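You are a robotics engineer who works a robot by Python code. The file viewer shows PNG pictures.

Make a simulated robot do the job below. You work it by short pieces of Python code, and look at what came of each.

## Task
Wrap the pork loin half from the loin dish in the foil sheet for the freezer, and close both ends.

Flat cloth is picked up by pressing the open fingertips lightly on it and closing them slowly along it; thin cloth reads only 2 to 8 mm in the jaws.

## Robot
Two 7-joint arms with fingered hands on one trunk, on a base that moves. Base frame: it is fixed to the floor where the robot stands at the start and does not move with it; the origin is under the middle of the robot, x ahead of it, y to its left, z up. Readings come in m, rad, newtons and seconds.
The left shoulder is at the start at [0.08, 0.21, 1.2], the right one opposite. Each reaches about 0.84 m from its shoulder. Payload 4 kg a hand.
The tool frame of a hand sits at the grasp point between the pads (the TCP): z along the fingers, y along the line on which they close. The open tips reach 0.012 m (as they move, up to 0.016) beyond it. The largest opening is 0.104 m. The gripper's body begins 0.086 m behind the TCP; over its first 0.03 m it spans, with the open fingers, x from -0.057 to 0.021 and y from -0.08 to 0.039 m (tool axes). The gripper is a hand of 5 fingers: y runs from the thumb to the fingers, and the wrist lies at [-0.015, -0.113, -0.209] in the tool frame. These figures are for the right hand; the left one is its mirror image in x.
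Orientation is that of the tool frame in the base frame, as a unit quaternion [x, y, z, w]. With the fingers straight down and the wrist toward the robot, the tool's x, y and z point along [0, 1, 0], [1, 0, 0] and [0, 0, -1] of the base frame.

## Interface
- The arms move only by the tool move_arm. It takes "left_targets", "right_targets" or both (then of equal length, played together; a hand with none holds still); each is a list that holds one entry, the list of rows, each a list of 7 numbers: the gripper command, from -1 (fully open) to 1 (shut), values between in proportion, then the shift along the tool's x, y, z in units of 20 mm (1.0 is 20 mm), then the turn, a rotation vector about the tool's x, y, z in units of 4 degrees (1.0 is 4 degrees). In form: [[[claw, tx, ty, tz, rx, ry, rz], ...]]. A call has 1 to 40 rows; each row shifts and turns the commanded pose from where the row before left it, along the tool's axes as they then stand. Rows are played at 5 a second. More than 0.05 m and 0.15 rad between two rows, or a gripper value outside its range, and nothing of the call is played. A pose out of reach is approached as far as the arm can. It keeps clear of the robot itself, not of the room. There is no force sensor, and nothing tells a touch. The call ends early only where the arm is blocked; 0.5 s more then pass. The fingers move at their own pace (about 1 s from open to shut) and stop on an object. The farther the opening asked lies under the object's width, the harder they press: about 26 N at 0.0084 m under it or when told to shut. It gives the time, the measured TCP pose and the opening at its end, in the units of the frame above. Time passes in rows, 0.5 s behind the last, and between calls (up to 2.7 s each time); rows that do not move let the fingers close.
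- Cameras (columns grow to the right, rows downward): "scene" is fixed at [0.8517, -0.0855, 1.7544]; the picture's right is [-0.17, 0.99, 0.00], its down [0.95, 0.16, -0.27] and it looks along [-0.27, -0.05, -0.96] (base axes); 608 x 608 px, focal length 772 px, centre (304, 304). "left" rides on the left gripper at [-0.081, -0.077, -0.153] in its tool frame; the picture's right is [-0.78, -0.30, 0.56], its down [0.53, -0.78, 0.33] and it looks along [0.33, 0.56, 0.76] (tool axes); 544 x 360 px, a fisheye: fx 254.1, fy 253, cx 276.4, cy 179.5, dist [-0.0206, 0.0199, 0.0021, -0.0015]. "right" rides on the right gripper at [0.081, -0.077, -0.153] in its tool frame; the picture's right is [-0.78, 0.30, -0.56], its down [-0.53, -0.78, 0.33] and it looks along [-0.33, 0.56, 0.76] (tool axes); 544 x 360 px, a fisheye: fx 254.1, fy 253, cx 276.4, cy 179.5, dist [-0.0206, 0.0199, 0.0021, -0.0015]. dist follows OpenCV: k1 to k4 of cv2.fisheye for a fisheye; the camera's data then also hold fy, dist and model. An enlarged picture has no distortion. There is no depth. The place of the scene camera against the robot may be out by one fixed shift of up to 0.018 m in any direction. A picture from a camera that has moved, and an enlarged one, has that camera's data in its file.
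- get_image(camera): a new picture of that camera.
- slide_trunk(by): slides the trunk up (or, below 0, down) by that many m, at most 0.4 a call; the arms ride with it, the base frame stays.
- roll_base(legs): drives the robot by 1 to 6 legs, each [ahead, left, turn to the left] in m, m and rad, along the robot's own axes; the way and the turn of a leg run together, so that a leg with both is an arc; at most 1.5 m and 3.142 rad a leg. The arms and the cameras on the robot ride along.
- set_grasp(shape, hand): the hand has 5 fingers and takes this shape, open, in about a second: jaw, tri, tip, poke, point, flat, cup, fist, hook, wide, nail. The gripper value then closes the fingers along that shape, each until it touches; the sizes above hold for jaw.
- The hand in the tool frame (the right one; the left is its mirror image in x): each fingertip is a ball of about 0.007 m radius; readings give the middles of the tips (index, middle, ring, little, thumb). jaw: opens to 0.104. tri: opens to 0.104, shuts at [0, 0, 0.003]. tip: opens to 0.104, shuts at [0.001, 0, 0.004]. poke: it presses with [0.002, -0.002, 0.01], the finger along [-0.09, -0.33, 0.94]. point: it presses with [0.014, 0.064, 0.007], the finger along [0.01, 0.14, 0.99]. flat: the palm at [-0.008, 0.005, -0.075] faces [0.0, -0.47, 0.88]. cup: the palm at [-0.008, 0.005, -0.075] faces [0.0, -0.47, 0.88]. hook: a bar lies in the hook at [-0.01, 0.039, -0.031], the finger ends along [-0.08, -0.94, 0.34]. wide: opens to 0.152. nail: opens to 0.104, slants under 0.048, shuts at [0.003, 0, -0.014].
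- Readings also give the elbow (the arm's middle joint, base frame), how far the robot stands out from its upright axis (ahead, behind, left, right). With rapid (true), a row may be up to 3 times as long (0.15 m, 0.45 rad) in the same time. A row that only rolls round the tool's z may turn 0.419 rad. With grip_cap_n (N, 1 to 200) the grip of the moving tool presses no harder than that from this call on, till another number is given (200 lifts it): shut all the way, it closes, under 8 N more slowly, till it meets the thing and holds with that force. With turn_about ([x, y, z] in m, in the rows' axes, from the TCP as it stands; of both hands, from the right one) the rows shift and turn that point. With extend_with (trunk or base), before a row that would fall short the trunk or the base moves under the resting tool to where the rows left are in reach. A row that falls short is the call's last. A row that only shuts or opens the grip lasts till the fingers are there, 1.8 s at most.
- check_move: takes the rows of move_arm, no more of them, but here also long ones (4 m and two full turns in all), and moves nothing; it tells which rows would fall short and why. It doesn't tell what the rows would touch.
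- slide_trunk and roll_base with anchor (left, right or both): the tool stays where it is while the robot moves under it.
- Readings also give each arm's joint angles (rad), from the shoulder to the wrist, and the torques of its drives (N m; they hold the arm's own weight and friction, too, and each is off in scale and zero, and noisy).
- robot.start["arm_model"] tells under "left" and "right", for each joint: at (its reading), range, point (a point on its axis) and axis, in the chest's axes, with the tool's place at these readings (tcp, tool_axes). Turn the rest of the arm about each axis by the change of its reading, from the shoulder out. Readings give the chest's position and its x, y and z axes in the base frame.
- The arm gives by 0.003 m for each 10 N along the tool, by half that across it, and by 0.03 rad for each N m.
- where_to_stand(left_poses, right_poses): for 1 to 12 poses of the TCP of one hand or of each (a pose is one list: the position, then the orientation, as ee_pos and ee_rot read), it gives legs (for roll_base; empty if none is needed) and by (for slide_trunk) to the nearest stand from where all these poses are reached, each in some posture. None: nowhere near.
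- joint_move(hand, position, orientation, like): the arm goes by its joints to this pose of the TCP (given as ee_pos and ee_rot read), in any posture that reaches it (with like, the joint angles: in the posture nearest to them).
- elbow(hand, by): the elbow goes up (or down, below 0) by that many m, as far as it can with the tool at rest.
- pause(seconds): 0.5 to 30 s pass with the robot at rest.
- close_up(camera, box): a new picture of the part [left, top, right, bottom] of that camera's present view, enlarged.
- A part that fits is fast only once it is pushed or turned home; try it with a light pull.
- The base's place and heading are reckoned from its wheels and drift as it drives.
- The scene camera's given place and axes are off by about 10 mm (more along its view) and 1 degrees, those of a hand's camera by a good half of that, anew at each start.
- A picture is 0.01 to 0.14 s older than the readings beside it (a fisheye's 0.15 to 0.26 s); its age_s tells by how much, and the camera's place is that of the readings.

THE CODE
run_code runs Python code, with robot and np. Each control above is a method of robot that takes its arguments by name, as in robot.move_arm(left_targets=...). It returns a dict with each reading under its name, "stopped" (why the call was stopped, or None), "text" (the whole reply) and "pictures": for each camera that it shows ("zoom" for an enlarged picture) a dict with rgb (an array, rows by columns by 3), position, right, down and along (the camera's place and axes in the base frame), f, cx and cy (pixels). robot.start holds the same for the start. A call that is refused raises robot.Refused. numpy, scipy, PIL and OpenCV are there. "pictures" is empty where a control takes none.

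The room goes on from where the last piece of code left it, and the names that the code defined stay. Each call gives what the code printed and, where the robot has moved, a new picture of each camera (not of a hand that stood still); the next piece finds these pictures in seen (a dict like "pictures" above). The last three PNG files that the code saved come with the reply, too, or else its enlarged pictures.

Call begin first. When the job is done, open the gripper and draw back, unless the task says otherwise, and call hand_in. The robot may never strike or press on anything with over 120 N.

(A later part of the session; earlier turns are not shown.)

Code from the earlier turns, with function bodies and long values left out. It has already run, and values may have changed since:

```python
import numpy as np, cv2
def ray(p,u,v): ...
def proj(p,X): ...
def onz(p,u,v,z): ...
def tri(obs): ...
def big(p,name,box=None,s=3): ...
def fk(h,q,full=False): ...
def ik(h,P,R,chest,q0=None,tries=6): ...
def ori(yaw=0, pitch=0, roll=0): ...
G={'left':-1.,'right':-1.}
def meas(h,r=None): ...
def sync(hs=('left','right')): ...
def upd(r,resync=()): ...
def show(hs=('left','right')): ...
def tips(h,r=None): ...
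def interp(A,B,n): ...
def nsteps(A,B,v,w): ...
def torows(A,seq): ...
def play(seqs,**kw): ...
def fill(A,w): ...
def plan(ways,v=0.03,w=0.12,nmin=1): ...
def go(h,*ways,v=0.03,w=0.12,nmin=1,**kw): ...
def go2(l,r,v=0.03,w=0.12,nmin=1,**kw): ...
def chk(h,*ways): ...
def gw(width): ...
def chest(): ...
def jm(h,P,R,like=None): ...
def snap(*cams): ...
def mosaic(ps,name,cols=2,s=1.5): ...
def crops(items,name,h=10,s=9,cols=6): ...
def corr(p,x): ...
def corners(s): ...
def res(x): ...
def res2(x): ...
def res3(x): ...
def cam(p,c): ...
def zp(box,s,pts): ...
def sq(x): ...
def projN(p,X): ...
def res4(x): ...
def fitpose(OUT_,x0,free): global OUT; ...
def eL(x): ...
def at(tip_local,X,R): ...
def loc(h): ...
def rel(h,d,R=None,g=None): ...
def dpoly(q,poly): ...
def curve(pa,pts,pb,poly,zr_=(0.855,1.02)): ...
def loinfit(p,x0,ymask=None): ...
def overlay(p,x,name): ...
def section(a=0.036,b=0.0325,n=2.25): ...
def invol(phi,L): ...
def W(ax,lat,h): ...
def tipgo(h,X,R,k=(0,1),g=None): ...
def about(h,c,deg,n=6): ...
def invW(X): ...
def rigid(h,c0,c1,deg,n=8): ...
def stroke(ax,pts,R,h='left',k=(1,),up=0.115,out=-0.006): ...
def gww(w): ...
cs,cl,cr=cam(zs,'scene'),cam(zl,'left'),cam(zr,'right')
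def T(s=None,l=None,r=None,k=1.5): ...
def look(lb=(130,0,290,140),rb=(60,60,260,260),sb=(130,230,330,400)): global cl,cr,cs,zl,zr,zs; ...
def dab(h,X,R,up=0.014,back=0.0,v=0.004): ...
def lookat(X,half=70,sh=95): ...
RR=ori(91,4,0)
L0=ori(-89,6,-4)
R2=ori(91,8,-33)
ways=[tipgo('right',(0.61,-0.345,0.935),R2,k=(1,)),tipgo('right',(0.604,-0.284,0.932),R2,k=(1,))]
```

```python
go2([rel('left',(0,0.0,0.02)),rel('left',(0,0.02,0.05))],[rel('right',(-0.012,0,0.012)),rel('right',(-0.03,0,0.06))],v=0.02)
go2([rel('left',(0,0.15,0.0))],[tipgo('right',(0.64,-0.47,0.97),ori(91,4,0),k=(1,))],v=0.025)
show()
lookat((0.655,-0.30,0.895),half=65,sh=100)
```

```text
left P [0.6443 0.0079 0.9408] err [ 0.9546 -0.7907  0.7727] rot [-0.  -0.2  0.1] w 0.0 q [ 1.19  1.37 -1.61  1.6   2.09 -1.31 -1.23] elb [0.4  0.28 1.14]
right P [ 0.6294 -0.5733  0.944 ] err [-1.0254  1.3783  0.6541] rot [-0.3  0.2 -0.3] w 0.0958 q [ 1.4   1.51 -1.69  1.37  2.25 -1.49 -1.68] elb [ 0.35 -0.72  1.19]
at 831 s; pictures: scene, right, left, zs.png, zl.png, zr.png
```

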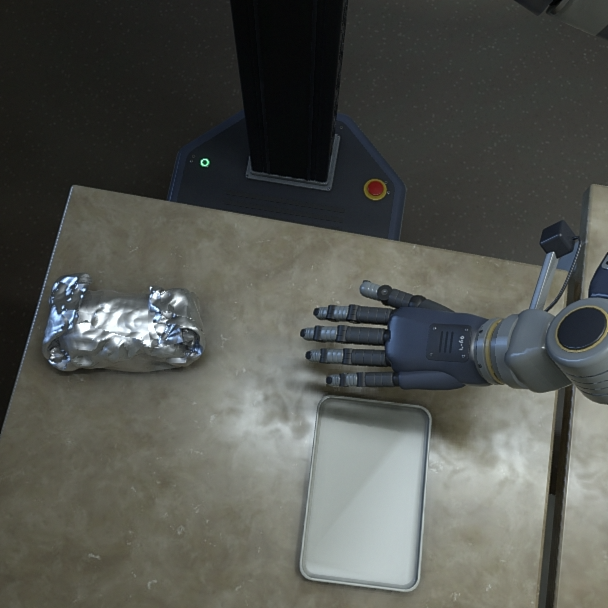

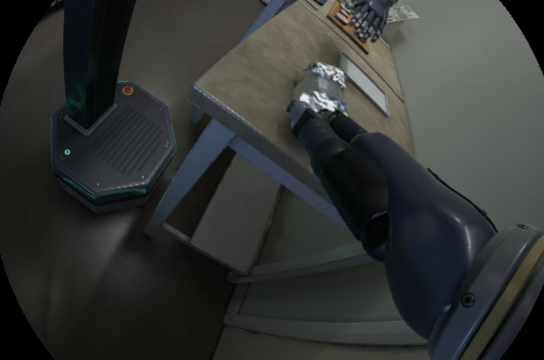

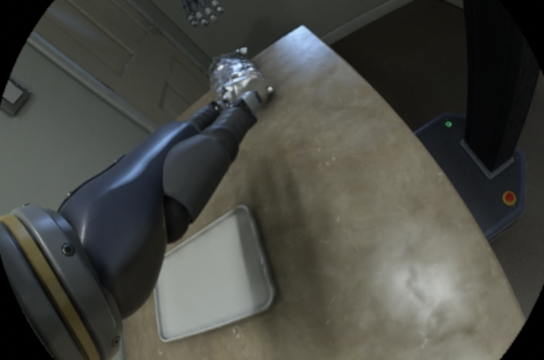

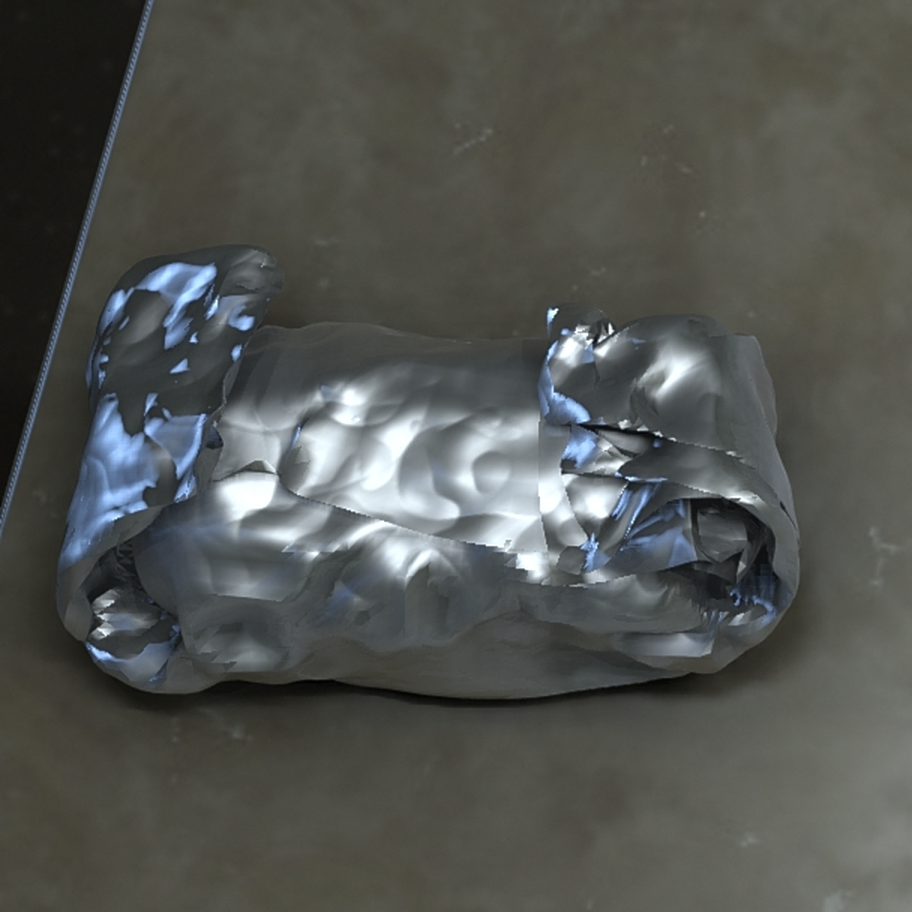

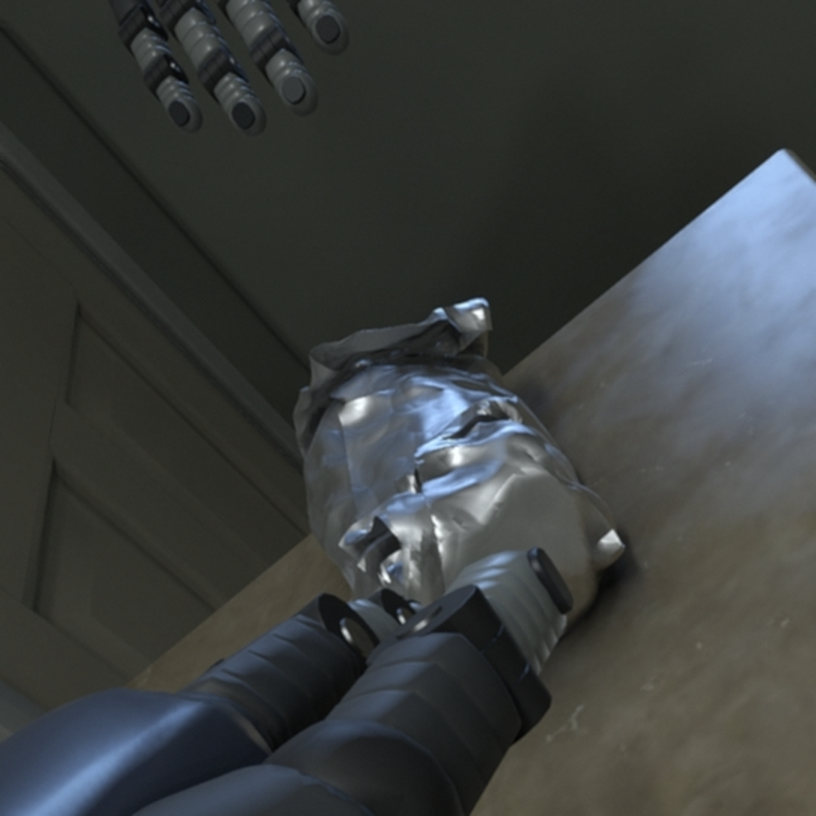

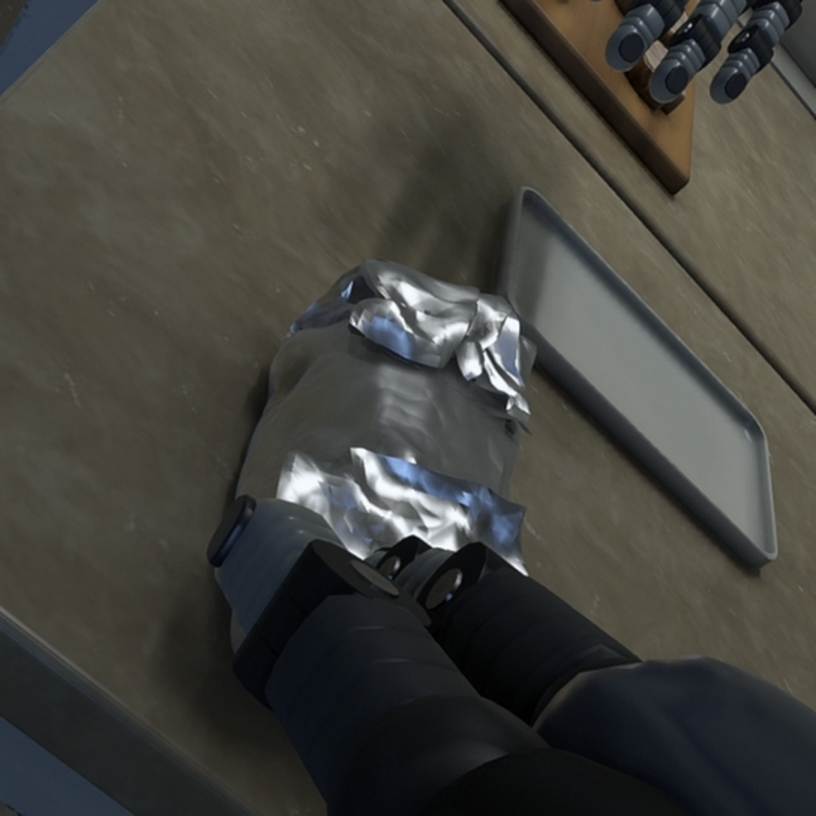

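```python
for n,(u,v,z) in dict(rend=(60,580,0.89),rendn=(90,385,0.89),lend=(775,400,0.89),lendf=(798,560,0.89),far1=(180,693,0.87),far2=(520,698,0.87),far3=(700,675,0.87),near1=(330,325,0.895),near2=(520,340,0.895),seam1=(290,492,0.916),seam2=(540,552,0.912)).items(): print(n,onz(cs,u/1.5,v/1.5,z))
print('wing',T((262,252),(485,300),(290,455)))
print('mid corner',T((255,322),(440,310),(352,450)))
print('far corner',T((190,500),(312,350),(525,510)))
```

```text
rend [ 0.7005 -0.393   0.89  ]
rendn [ 0.6503 -0.3978  0.89  ]
lend [ 0.6266 -0.226   0.89  ]
lendf [ 0.6663 -0.2124  0.89  ]
far1 [ 0.7211 -0.3633  0.87  ]
far2 [ 0.7087 -0.2782  0.87  ]
far3 [ 0.6957 -0.2344  0.87  ]
near1 [ 0.6264 -0.3399  0.895 ]
near2 [ 0.6226 -0.2917  0.895 ]
seam1 [ 0.6744 -0.3336  0.916 ]
seam2 [ 0.6786 -0.2714  0.912 ]
wing (array([ 0.6165, -0.3558,  0.9133]), [0.0015, 0.0024, 0.0038])
mid corner (array([ 0.6319, -0.3502,  0.9221]), [0.0031, 0.0037, 0.0012])
far corner (array([ 0.6781, -0.3492,  0.9407]), [0.0066, 0.006, 0.0023])
at 831 s; pictures: none, as the robot has not moved
```

```python
def endposes(c,psi,dl,dr,z=0.890):
    a=np.array([np.cos(np.radians(psi)),np.sin(np.radians(psi)),0]); c=np.array([c[0],c[1],z])
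    return tipgo('left',c+a*dl,ori(psi-180,4,-3),k=(1,)),tipgo('right',c-a*dr,ori(psi,4,0),k=(1,))
c0=(0.661,-0.305)
l,r=endposes(c0,98,0.125,0.125,0.93); go2([l],[r],v=0.02)
l,r=endposes(c0,98,0.11,0.11); go2([l],[r],v=0.01)
l,r=endposes(c0,98,0.089,0.087); go2([l],[r],v=0.004)
print(tips('left')[1],tips('right')[1])
L=[];Rr=[]
for s in np.linspace(0,1,6)[1:]:
    l,r=endposes((0.661-0.008*s,-0.305+0.08*s),98-7*s,0.089,0.087); L.append(l);Rr.append(r)
go2(L,Rr,v=0.006)
show(); print(tips('left')[1],tips('right')[1])
lookat((0.655,-0.225,0.895),half=65,sh=110)
```

```text
[ 0.6501 -0.2179  0.8908] [ 0.6732 -0.3915  0.8869]
left P [ 0.6404 -0.0309  0.866 ] err [ 1.8981 -0.0944  2.3625] rot [0.  0.3 0.1] w 0.0 q [ 1.12  1.25 -1.76  1.61  1.94 -1.12 -1.21] elb [0.42 0.27 1.11]
right P [ 0.6442 -0.4178  0.8613] err [-0.7438 -1.135  -2.0459] rot [-0.4  0.1  0. ] w 0.0958 q [ 1.18  1.34 -1.84  1.59  2.04 -1.08 -1.38] elb [ 0.41 -0.69  1.14]
[ 0.6537 -0.1361  0.8923] [ 0.6525 -0.3121  0.8882]
at 841 s; pictures: scene, right, left, zs.png, zl.png, zr.png
```

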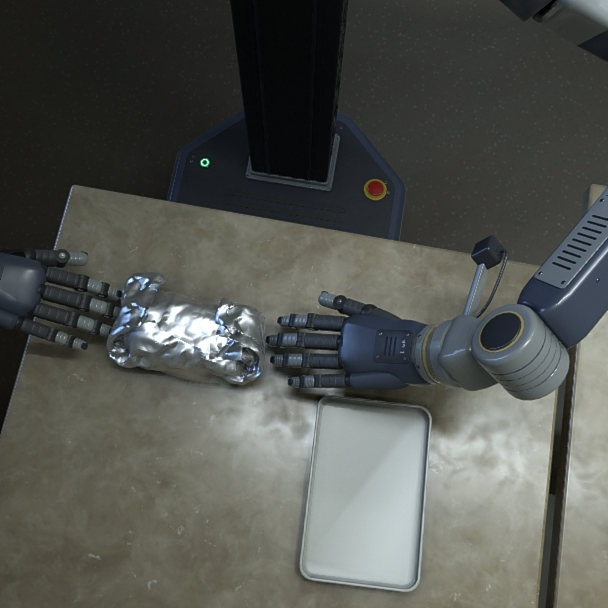

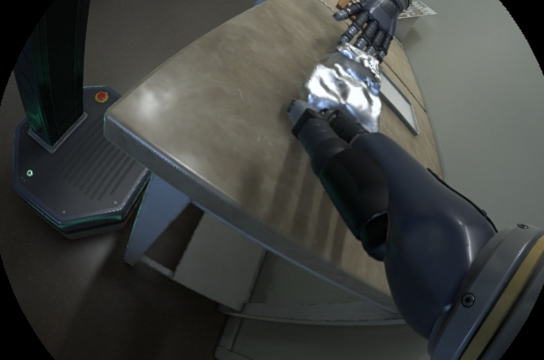

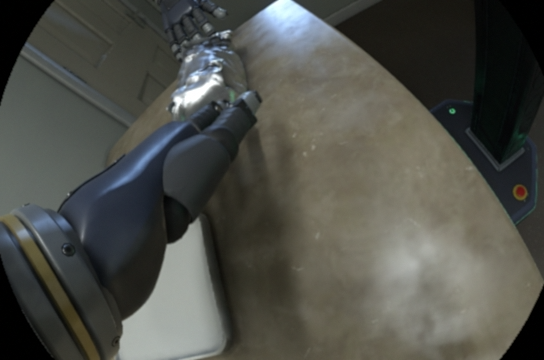

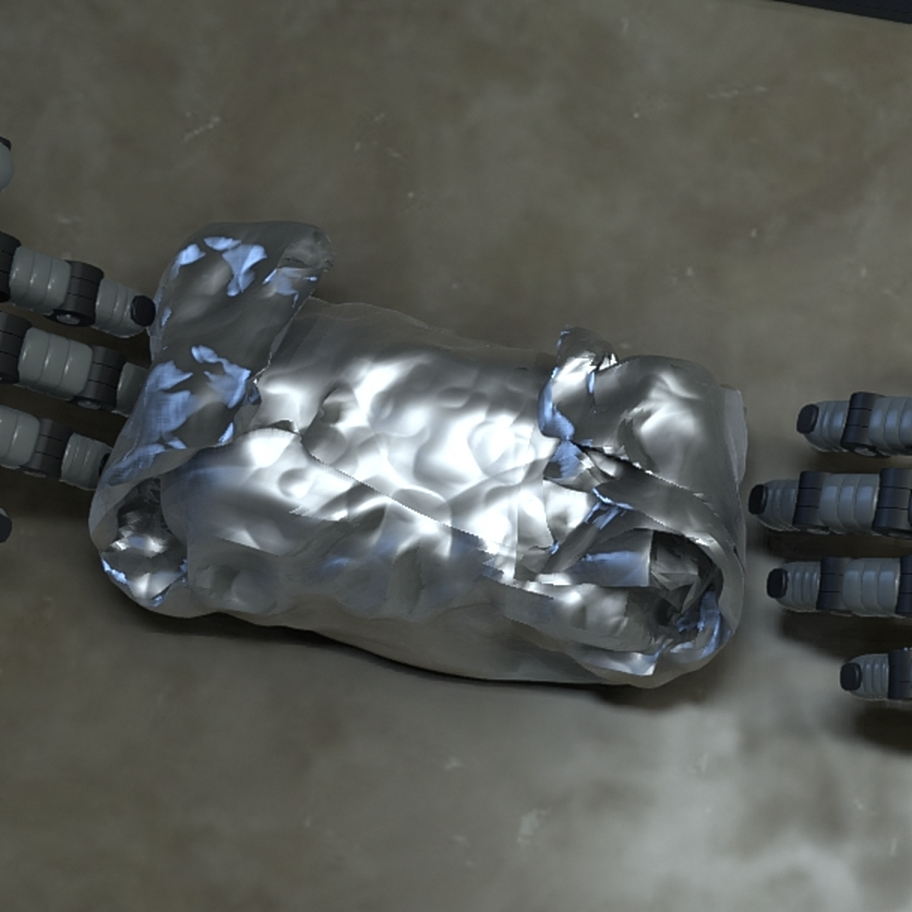

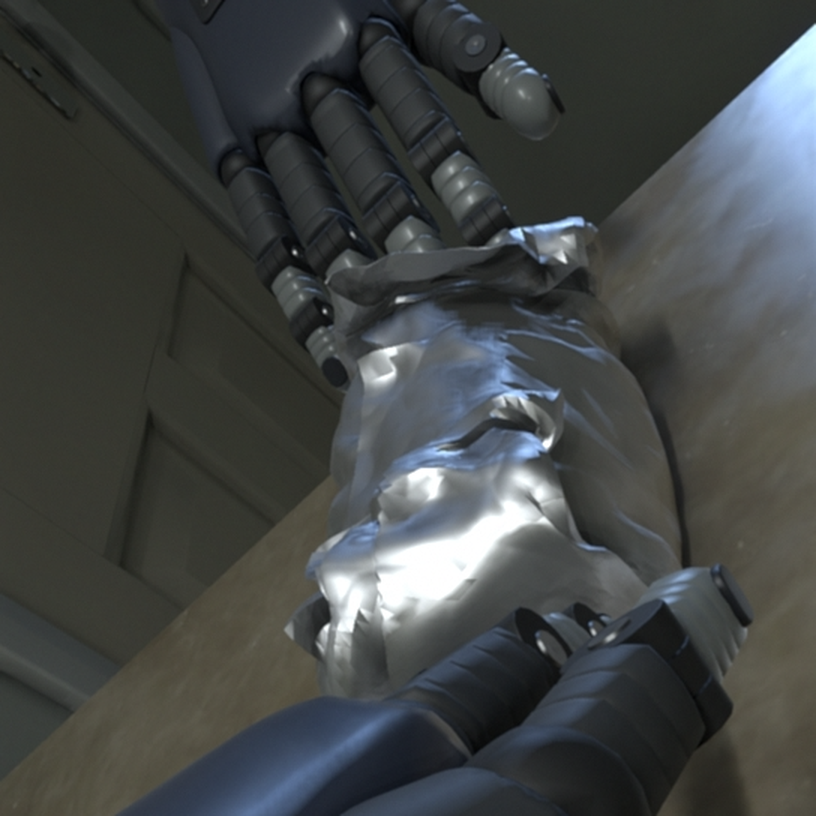

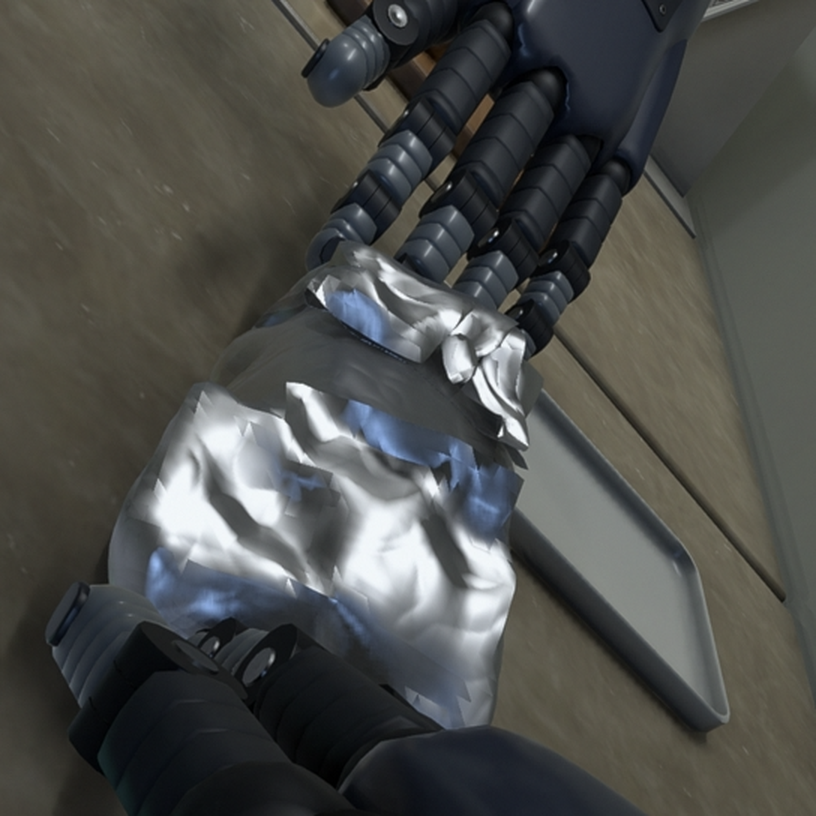

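```python
print('wing',T((325,240),(590,222),(200,388)),'mid',T((320,290),(515,232),(288,385)),'far',T((232,440),(330,280),(522,470)))
go('left',rel('left',(0.004,-0.004,0)),v=0.004)
RR=ori(86,12,-2)
go('right',rel('right',(0,-0.018,0.005)),v=0.008)
go('right',tipgo('right',(0.645,-0.328,0.932),RR,k=(1,)),v=0.01)
go('right',*[tipgo('right',p,RR,k=(1,)) for p in [(0.646,-0.30,0.937),(0.648,-0.274,0.932),(0.648,-0.269,0.9195)]],v=0.005)
print(tips('right')[:3])
go('right',rel('right',(0,-0.003,0.018)),v=0.008)
dab('right',(0.647,-0.290,0.917),ori(86,4,0),back=-0.006)
dab('right',(0.626,-0.272,0.909),ori(86,8,-28),up=0.022,back=-0.004)
go('right',rel('right',(0,-0.02,0.03)),tipgo('right',(0.66,-0.42,0.965),ori(90,4,0),k=(1,)),v=0.015)
go('left',rel('left',(0,0.02,0.003)),rel('left',(0,0.06,0.05)),v=0.012)
lookat((0.655,-0.225,0.895),half=65,sh=110)
```

```text
wing (array([ 0.6018, -0.2714,  0.9086]), [0.0014, 0.004, 0.0029]) mid (array([ 0.617 , -0.2674,  0.9193]), [0.003, 0.0034, 0.0007]) far (array([ 0.6625, -0.2755,  0.9394]), [0.0063, 0.0036, 0.0039])
[[ 0.6258 -0.2804  0.9203]
 [ 0.6482 -0.2703  0.92  ]
 [ 0.6699 -0.2821  0.9234]]
[ 0.647 -0.29   0.917] -> [ 0.6479 -0.2872  0.9195] idx [ 0.624 -0.298  0.921] ring [ 0.669 -0.3    0.919]
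[ 0.626 -0.272  0.909] -> [ 0.6254 -0.2722  0.9068] idx [ 0.603 -0.279  0.9  ] ring [ 0.642 -0.283  0.921]
at 863 s; pictures: scene, right, left, zs.png, zl.png, zr.png
```

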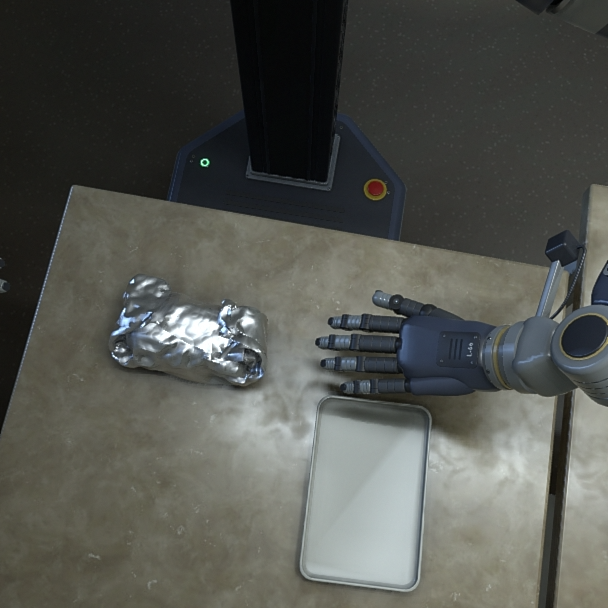

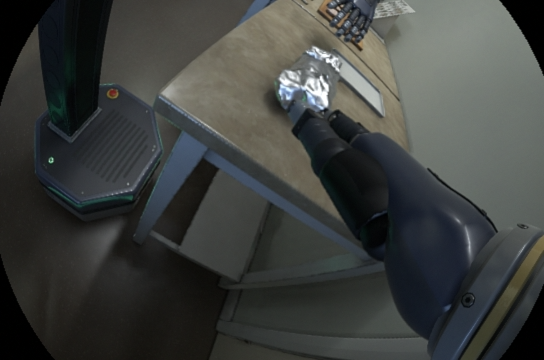

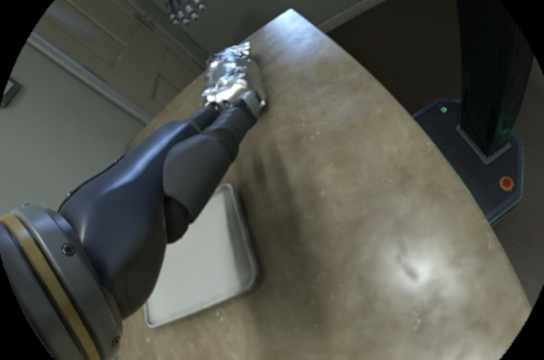

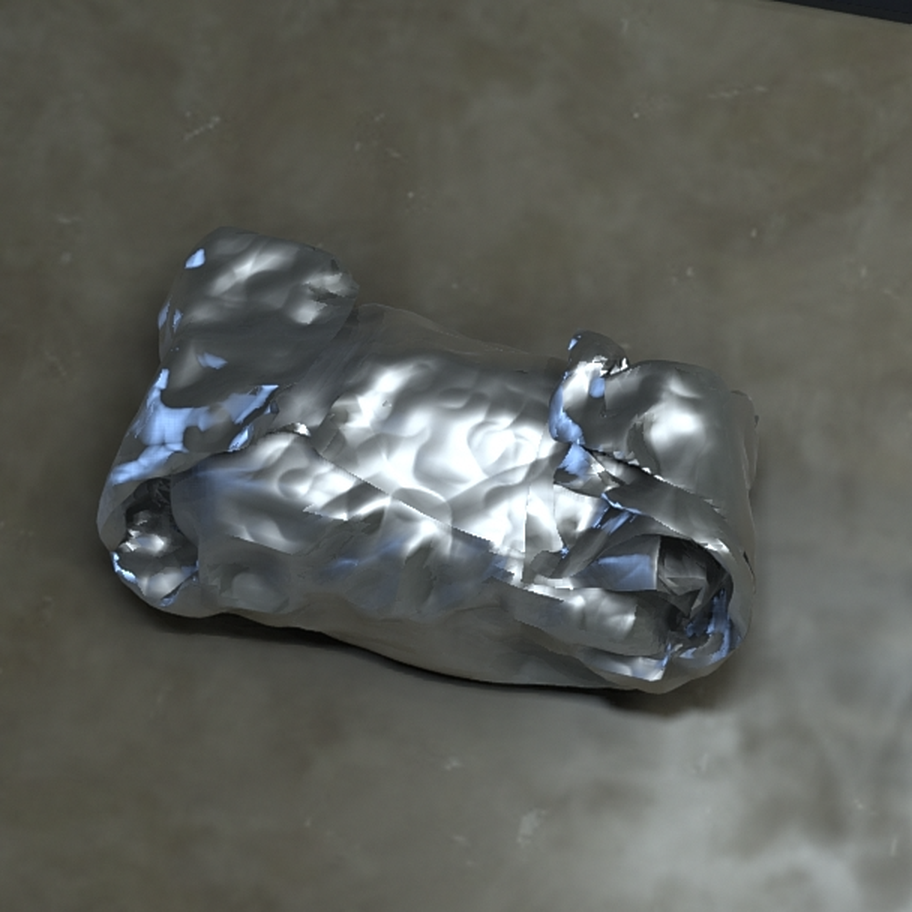

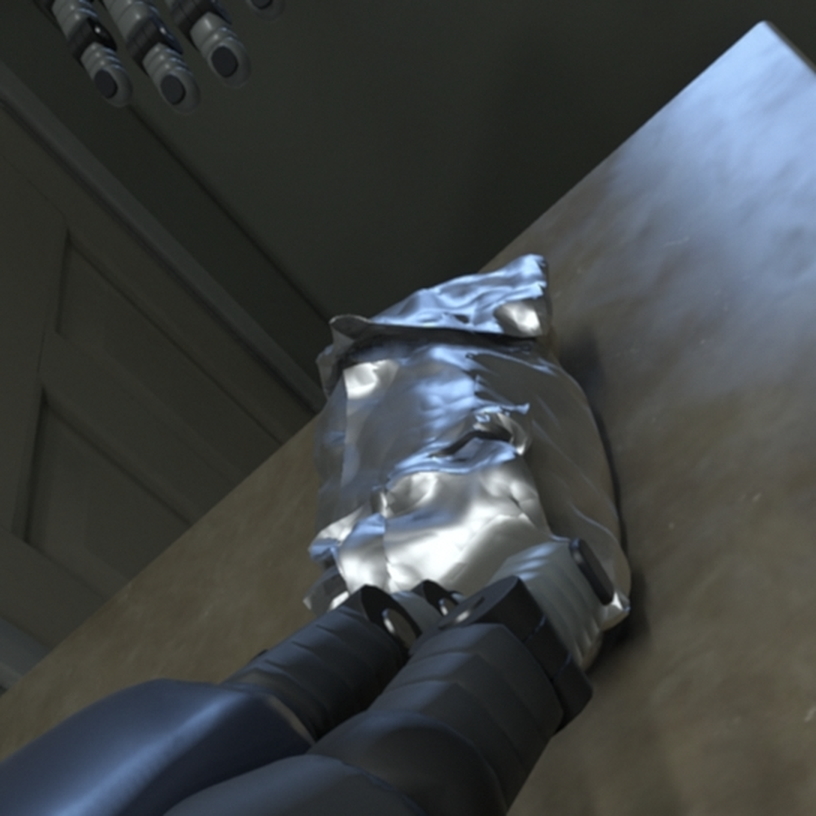

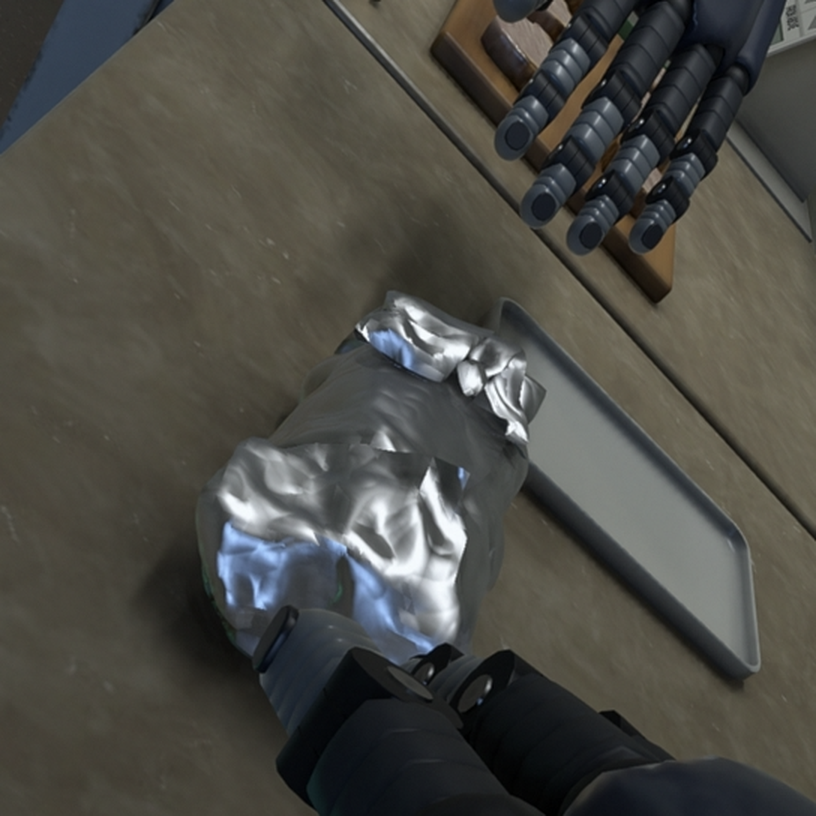

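```python
wl=[tipgo('left',(0.56,-0.07,0.94),ori(-80,8,0),k=(1,)),tipgo('left',(0.545,-0.14,0.915),ori(-75,10,0),k=(1,))]
wr=[tipgo('right',(0.55,-0.40,0.95),ori(80,8,0),k=(1,)),tipgo('right',(0.535,-0.33,0.915),ori(75,10,0),k=(1,))]
chk('left',*wl); chk('right',*wr)
```

```text
every row is in reach
left fingertips at the last pose, as now bent (base frame): [[0.522, -0.135, 0.92], [0.546, -0.139, 0.916], [0.565, -0.125, 0.919], [0.581, -0.096, 0.927], [0.484, -0.1, 0.934]]
every row is in reach
right fingertips at the last pose, as now bent (base frame): [[0.512, -0.334, 0.916], [0.536, -0.33, 0.914], [0.554, -0.345, 0.916], [0.569, -0.373, 0.924], [0.471, -0.368, 0.932]]
at 863 s; pictures: scene
```

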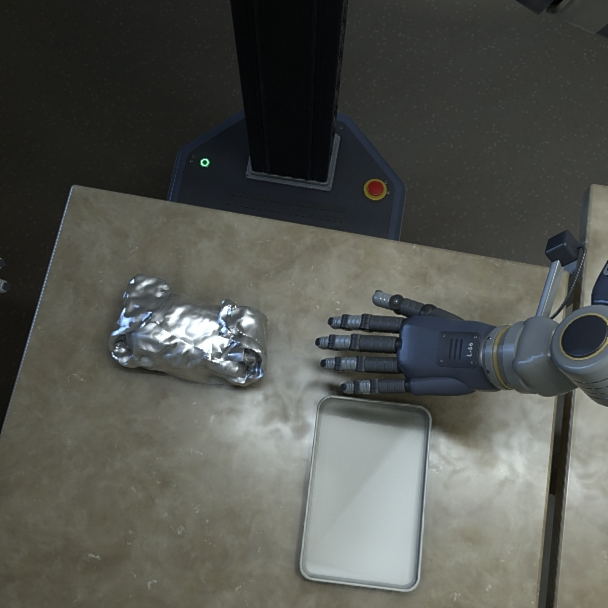

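```python
wl=[tipgo('left',(0.56,-0.05,0.94),ori(-80,4,0),k=(1,)),tipgo('left',(0.56,-0.05,0.89),ori(-80,2,0),k=(1,))]
wr=[tipgo('right',(0.55,-0.42,0.95),ori(80,4,0),k=(1,)),tipgo('right',(0.55,-0.41,0.89),ori(80,2,0),k=(1,))]
go2(wl,wr,v=0.02); show()
lookat((0.655,-0.225,0.895),half=50,sh=110)
```

```text
left P [0.5334 0.0535 0.8677] err [1.7974 0.6138 0.9224] rot [-0.1  0.1 -0. ] w 0.0 q [ 1.71  1.3  -1.91  1.95  1.86 -1.1  -1.3 ] elb [0.25 0.29 1.13]
right P [ 0.5204 -0.5102  0.8654] err [-1.2046  0.9472 -1.0372] rot [-0.   0.2 -0.3] w 0.0958 q [ 1.77  1.43 -1.97  1.88  2.03 -1.08 -1.5 ] elb [ 0.24 -0.71  1.17]
at 866 s; pictures: scene, right, left, zs.png, zl.png, zr.png
```

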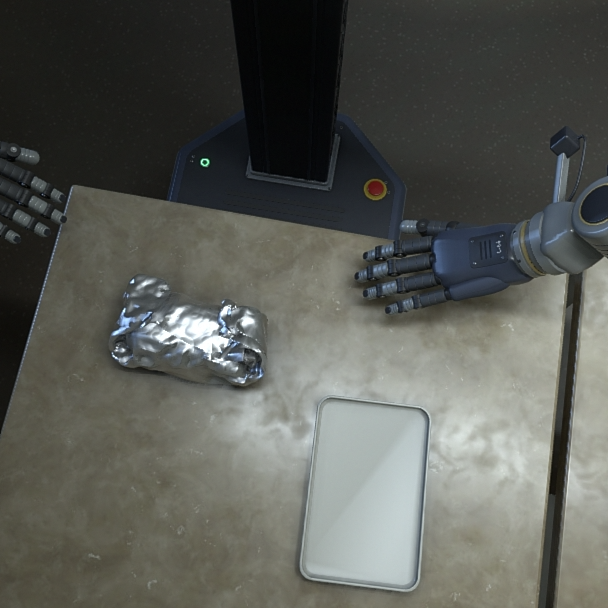

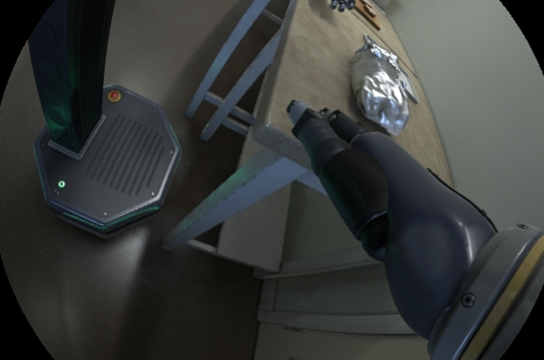

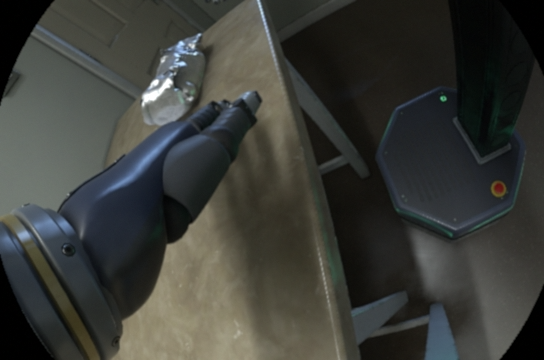

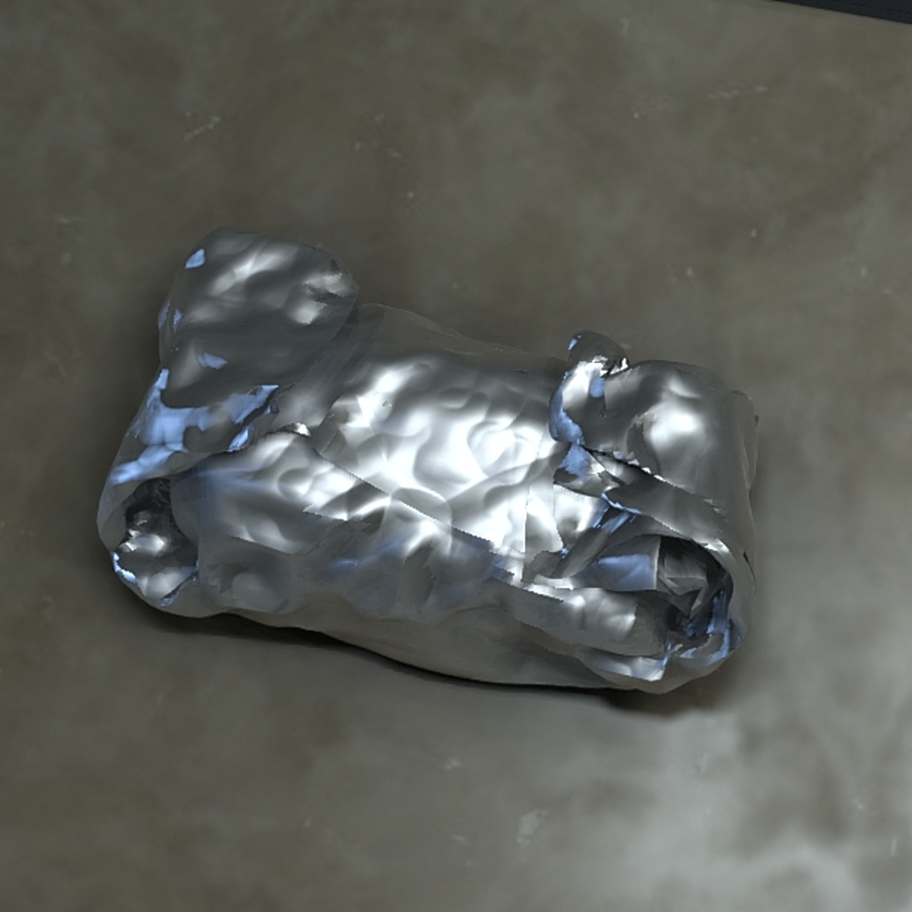

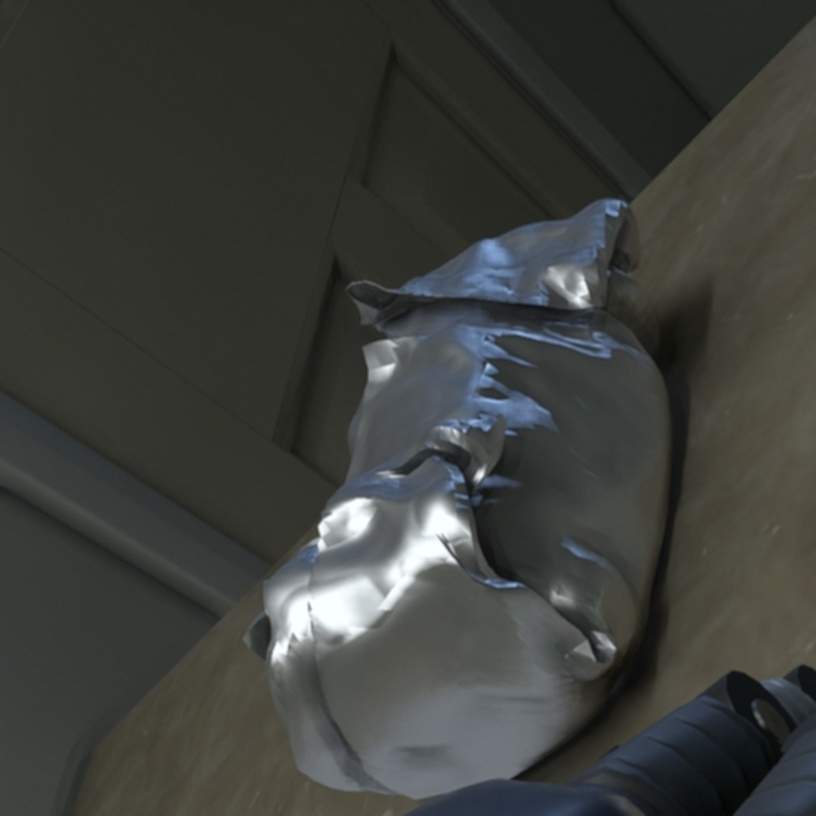

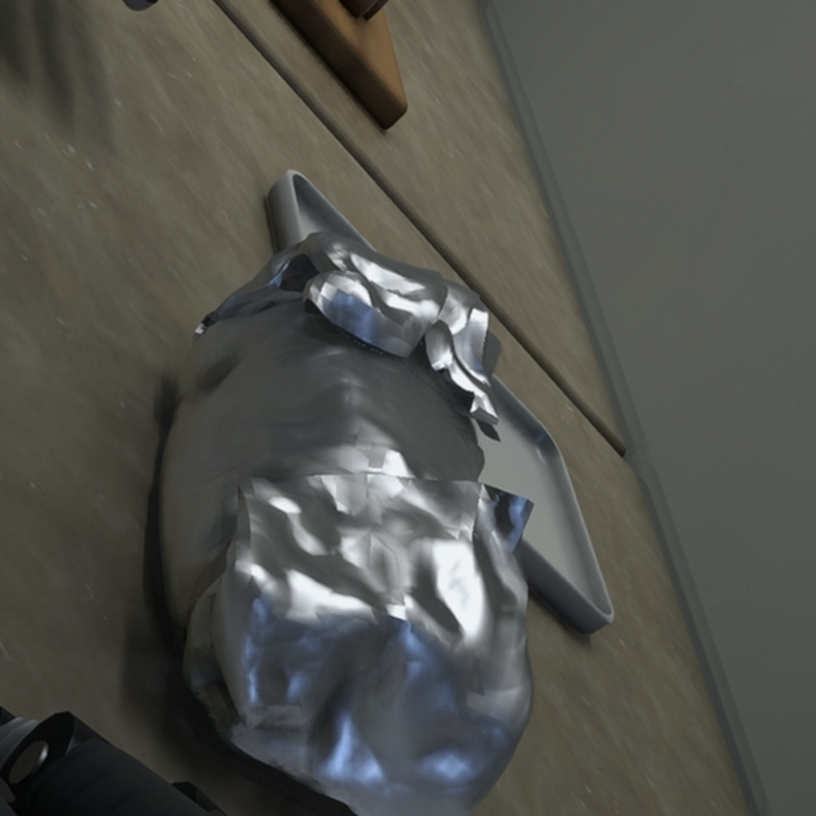

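```python
z0=robot.close_up(camera='scene',box=[90,230,290,430])['pictures']['zoom']
go2([rel('left',(0,0,0.08)),rel('left',(0.0,0.03,0.17))],[rel('right',(0,0,0.08)),rel('right',(0.0,-0.03,0.17))],v=0.02)
show()
upd(robot.set_grasp(shape='jaw',hand='left')); G['left']=-1
upd(robot.set_grasp(shape='jaw',hand='right')); G['right']=-1
upd(robot.pause(seconds=15)); show(); print(tips('left'),tips('right'))
z1=robot.close_up(camera='scene',box=[90,230,290,430])['pictures']['zoom']
mosaic([z0,z1],'cmp.png',s=1.2)
big(robot.start['pictures']['scene'],'start.png',s=1)
```

```text
left P [0.5313 0.0811 1.0379] err [-0.3026 -1.7862  1.1224] rot [-0.1  0.1 -0. ] w 0.0 q [ 1.74  1.54 -1.43  1.99  2.22 -1.42 -1.15] elb [0.24 0.3  1.2 ]
right P [ 0.5202 -0.5417  1.0368] err [-1.4046 -0.5528  0.3628] rot [-0.   0.2 -0.3] w 0.0958 q [ 1.85  1.69 -1.55  1.9   2.36 -1.41 -1.4 ] elb [ 0.21 -0.7   1.25]
left P [0.5313 0.081  1.0379] err [-0.3026 -1.8862  1.1224] rot [-0.1  0.1 -0. ] w 0.1024 q [ 1.74  1.54 -1.44  1.99  2.22 -1.42 -1.15] elb [0.24 0.3  1.2 ]
right P [ 0.5203 -0.5416  1.0368] err [-1.3046 -0.4528  0.3628] rot [-0.   0.2 -0.3] w 0.1024 q [ 1.85  1.69 -1.55  1.9   2.36 -1.41 -1.4 ] elb [ 0.21 -0.7   1.25]
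[[0.5354 0.0265 1.0352]
 [0.5522 0.0247 1.0372]
 [0.568  0.0274 1.04  ]
 [0.5836 0.0328 1.0589]
 [0.5209 0.1389 1.0342]] [[ 0.5239 -0.485   1.0358]
 [ 0.5421 -0.4858  1.0346]
 [ 0.5577 -0.4873  1.0389]
 [ 0.5729 -0.4942  1.0577]
 [ 0.5097 -0.5996  1.0327]]
at 886 s; pictures: scene, right, left, cmp.png, start.png
```

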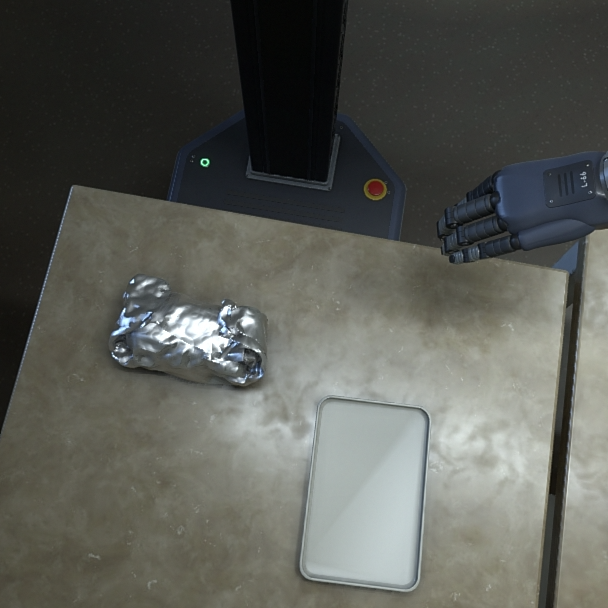

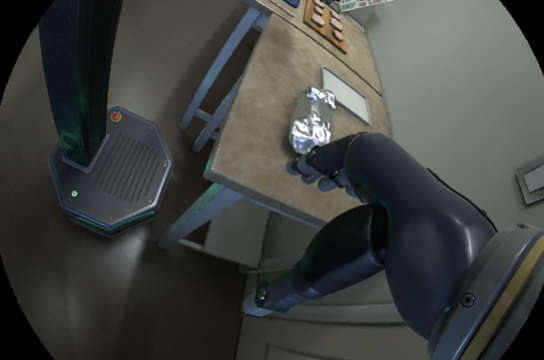

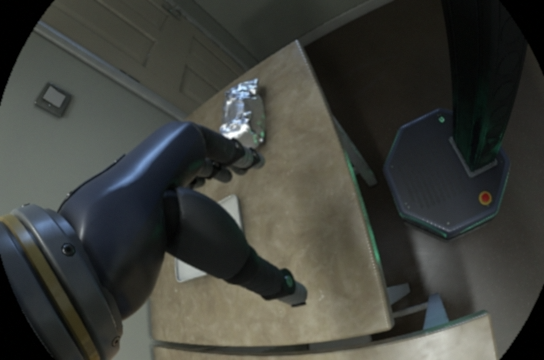

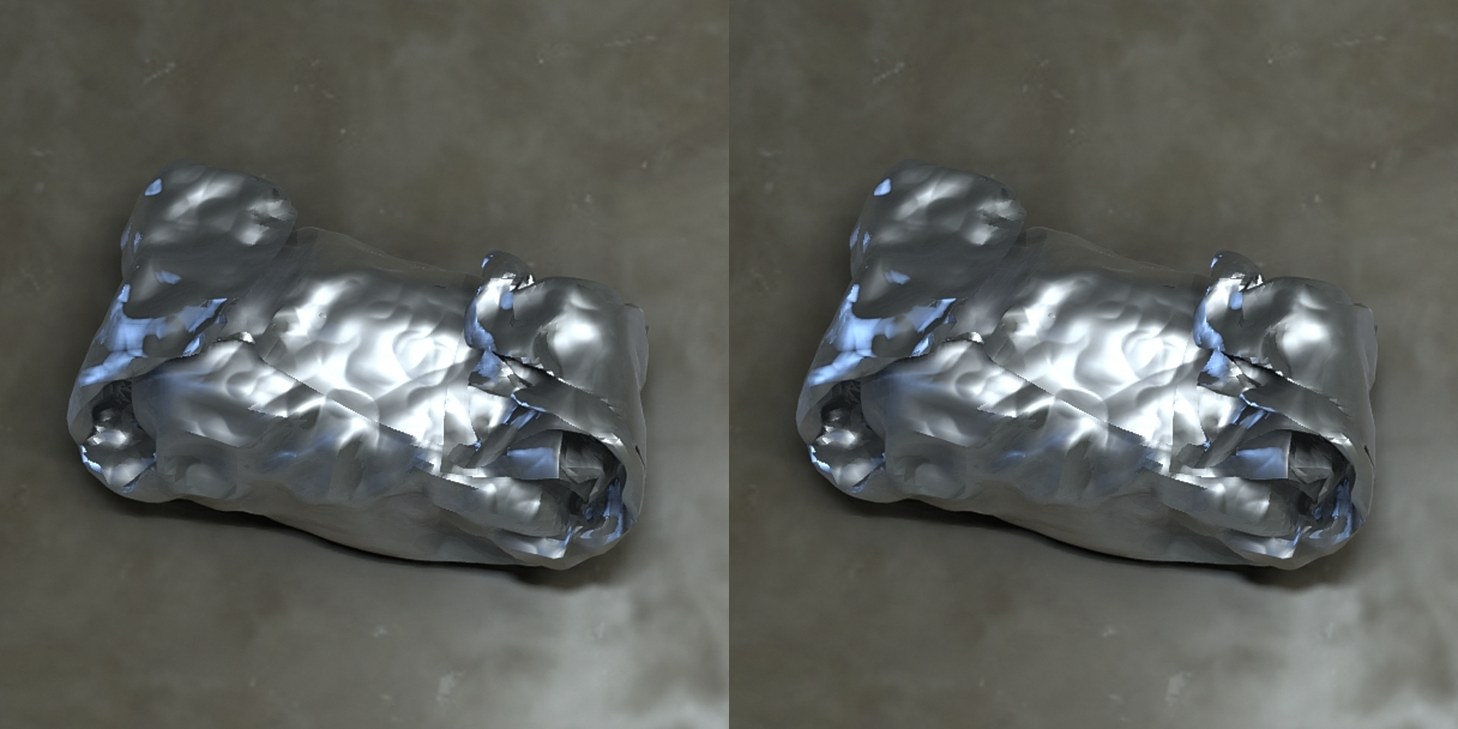

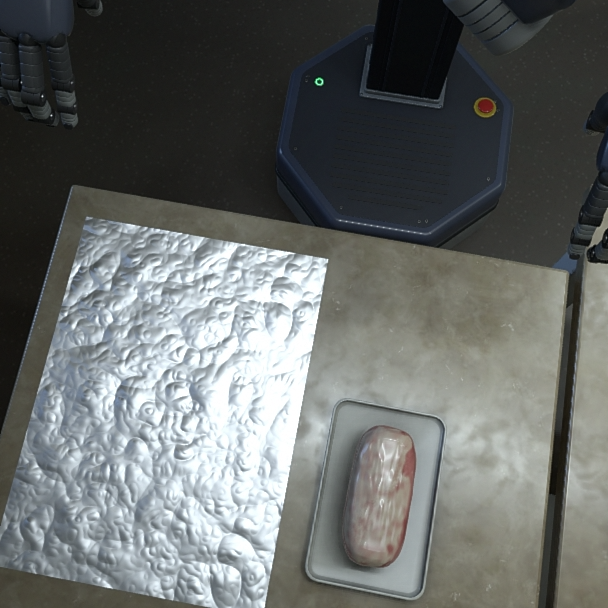

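Request:
hand_in()

```text
Handed in.
```

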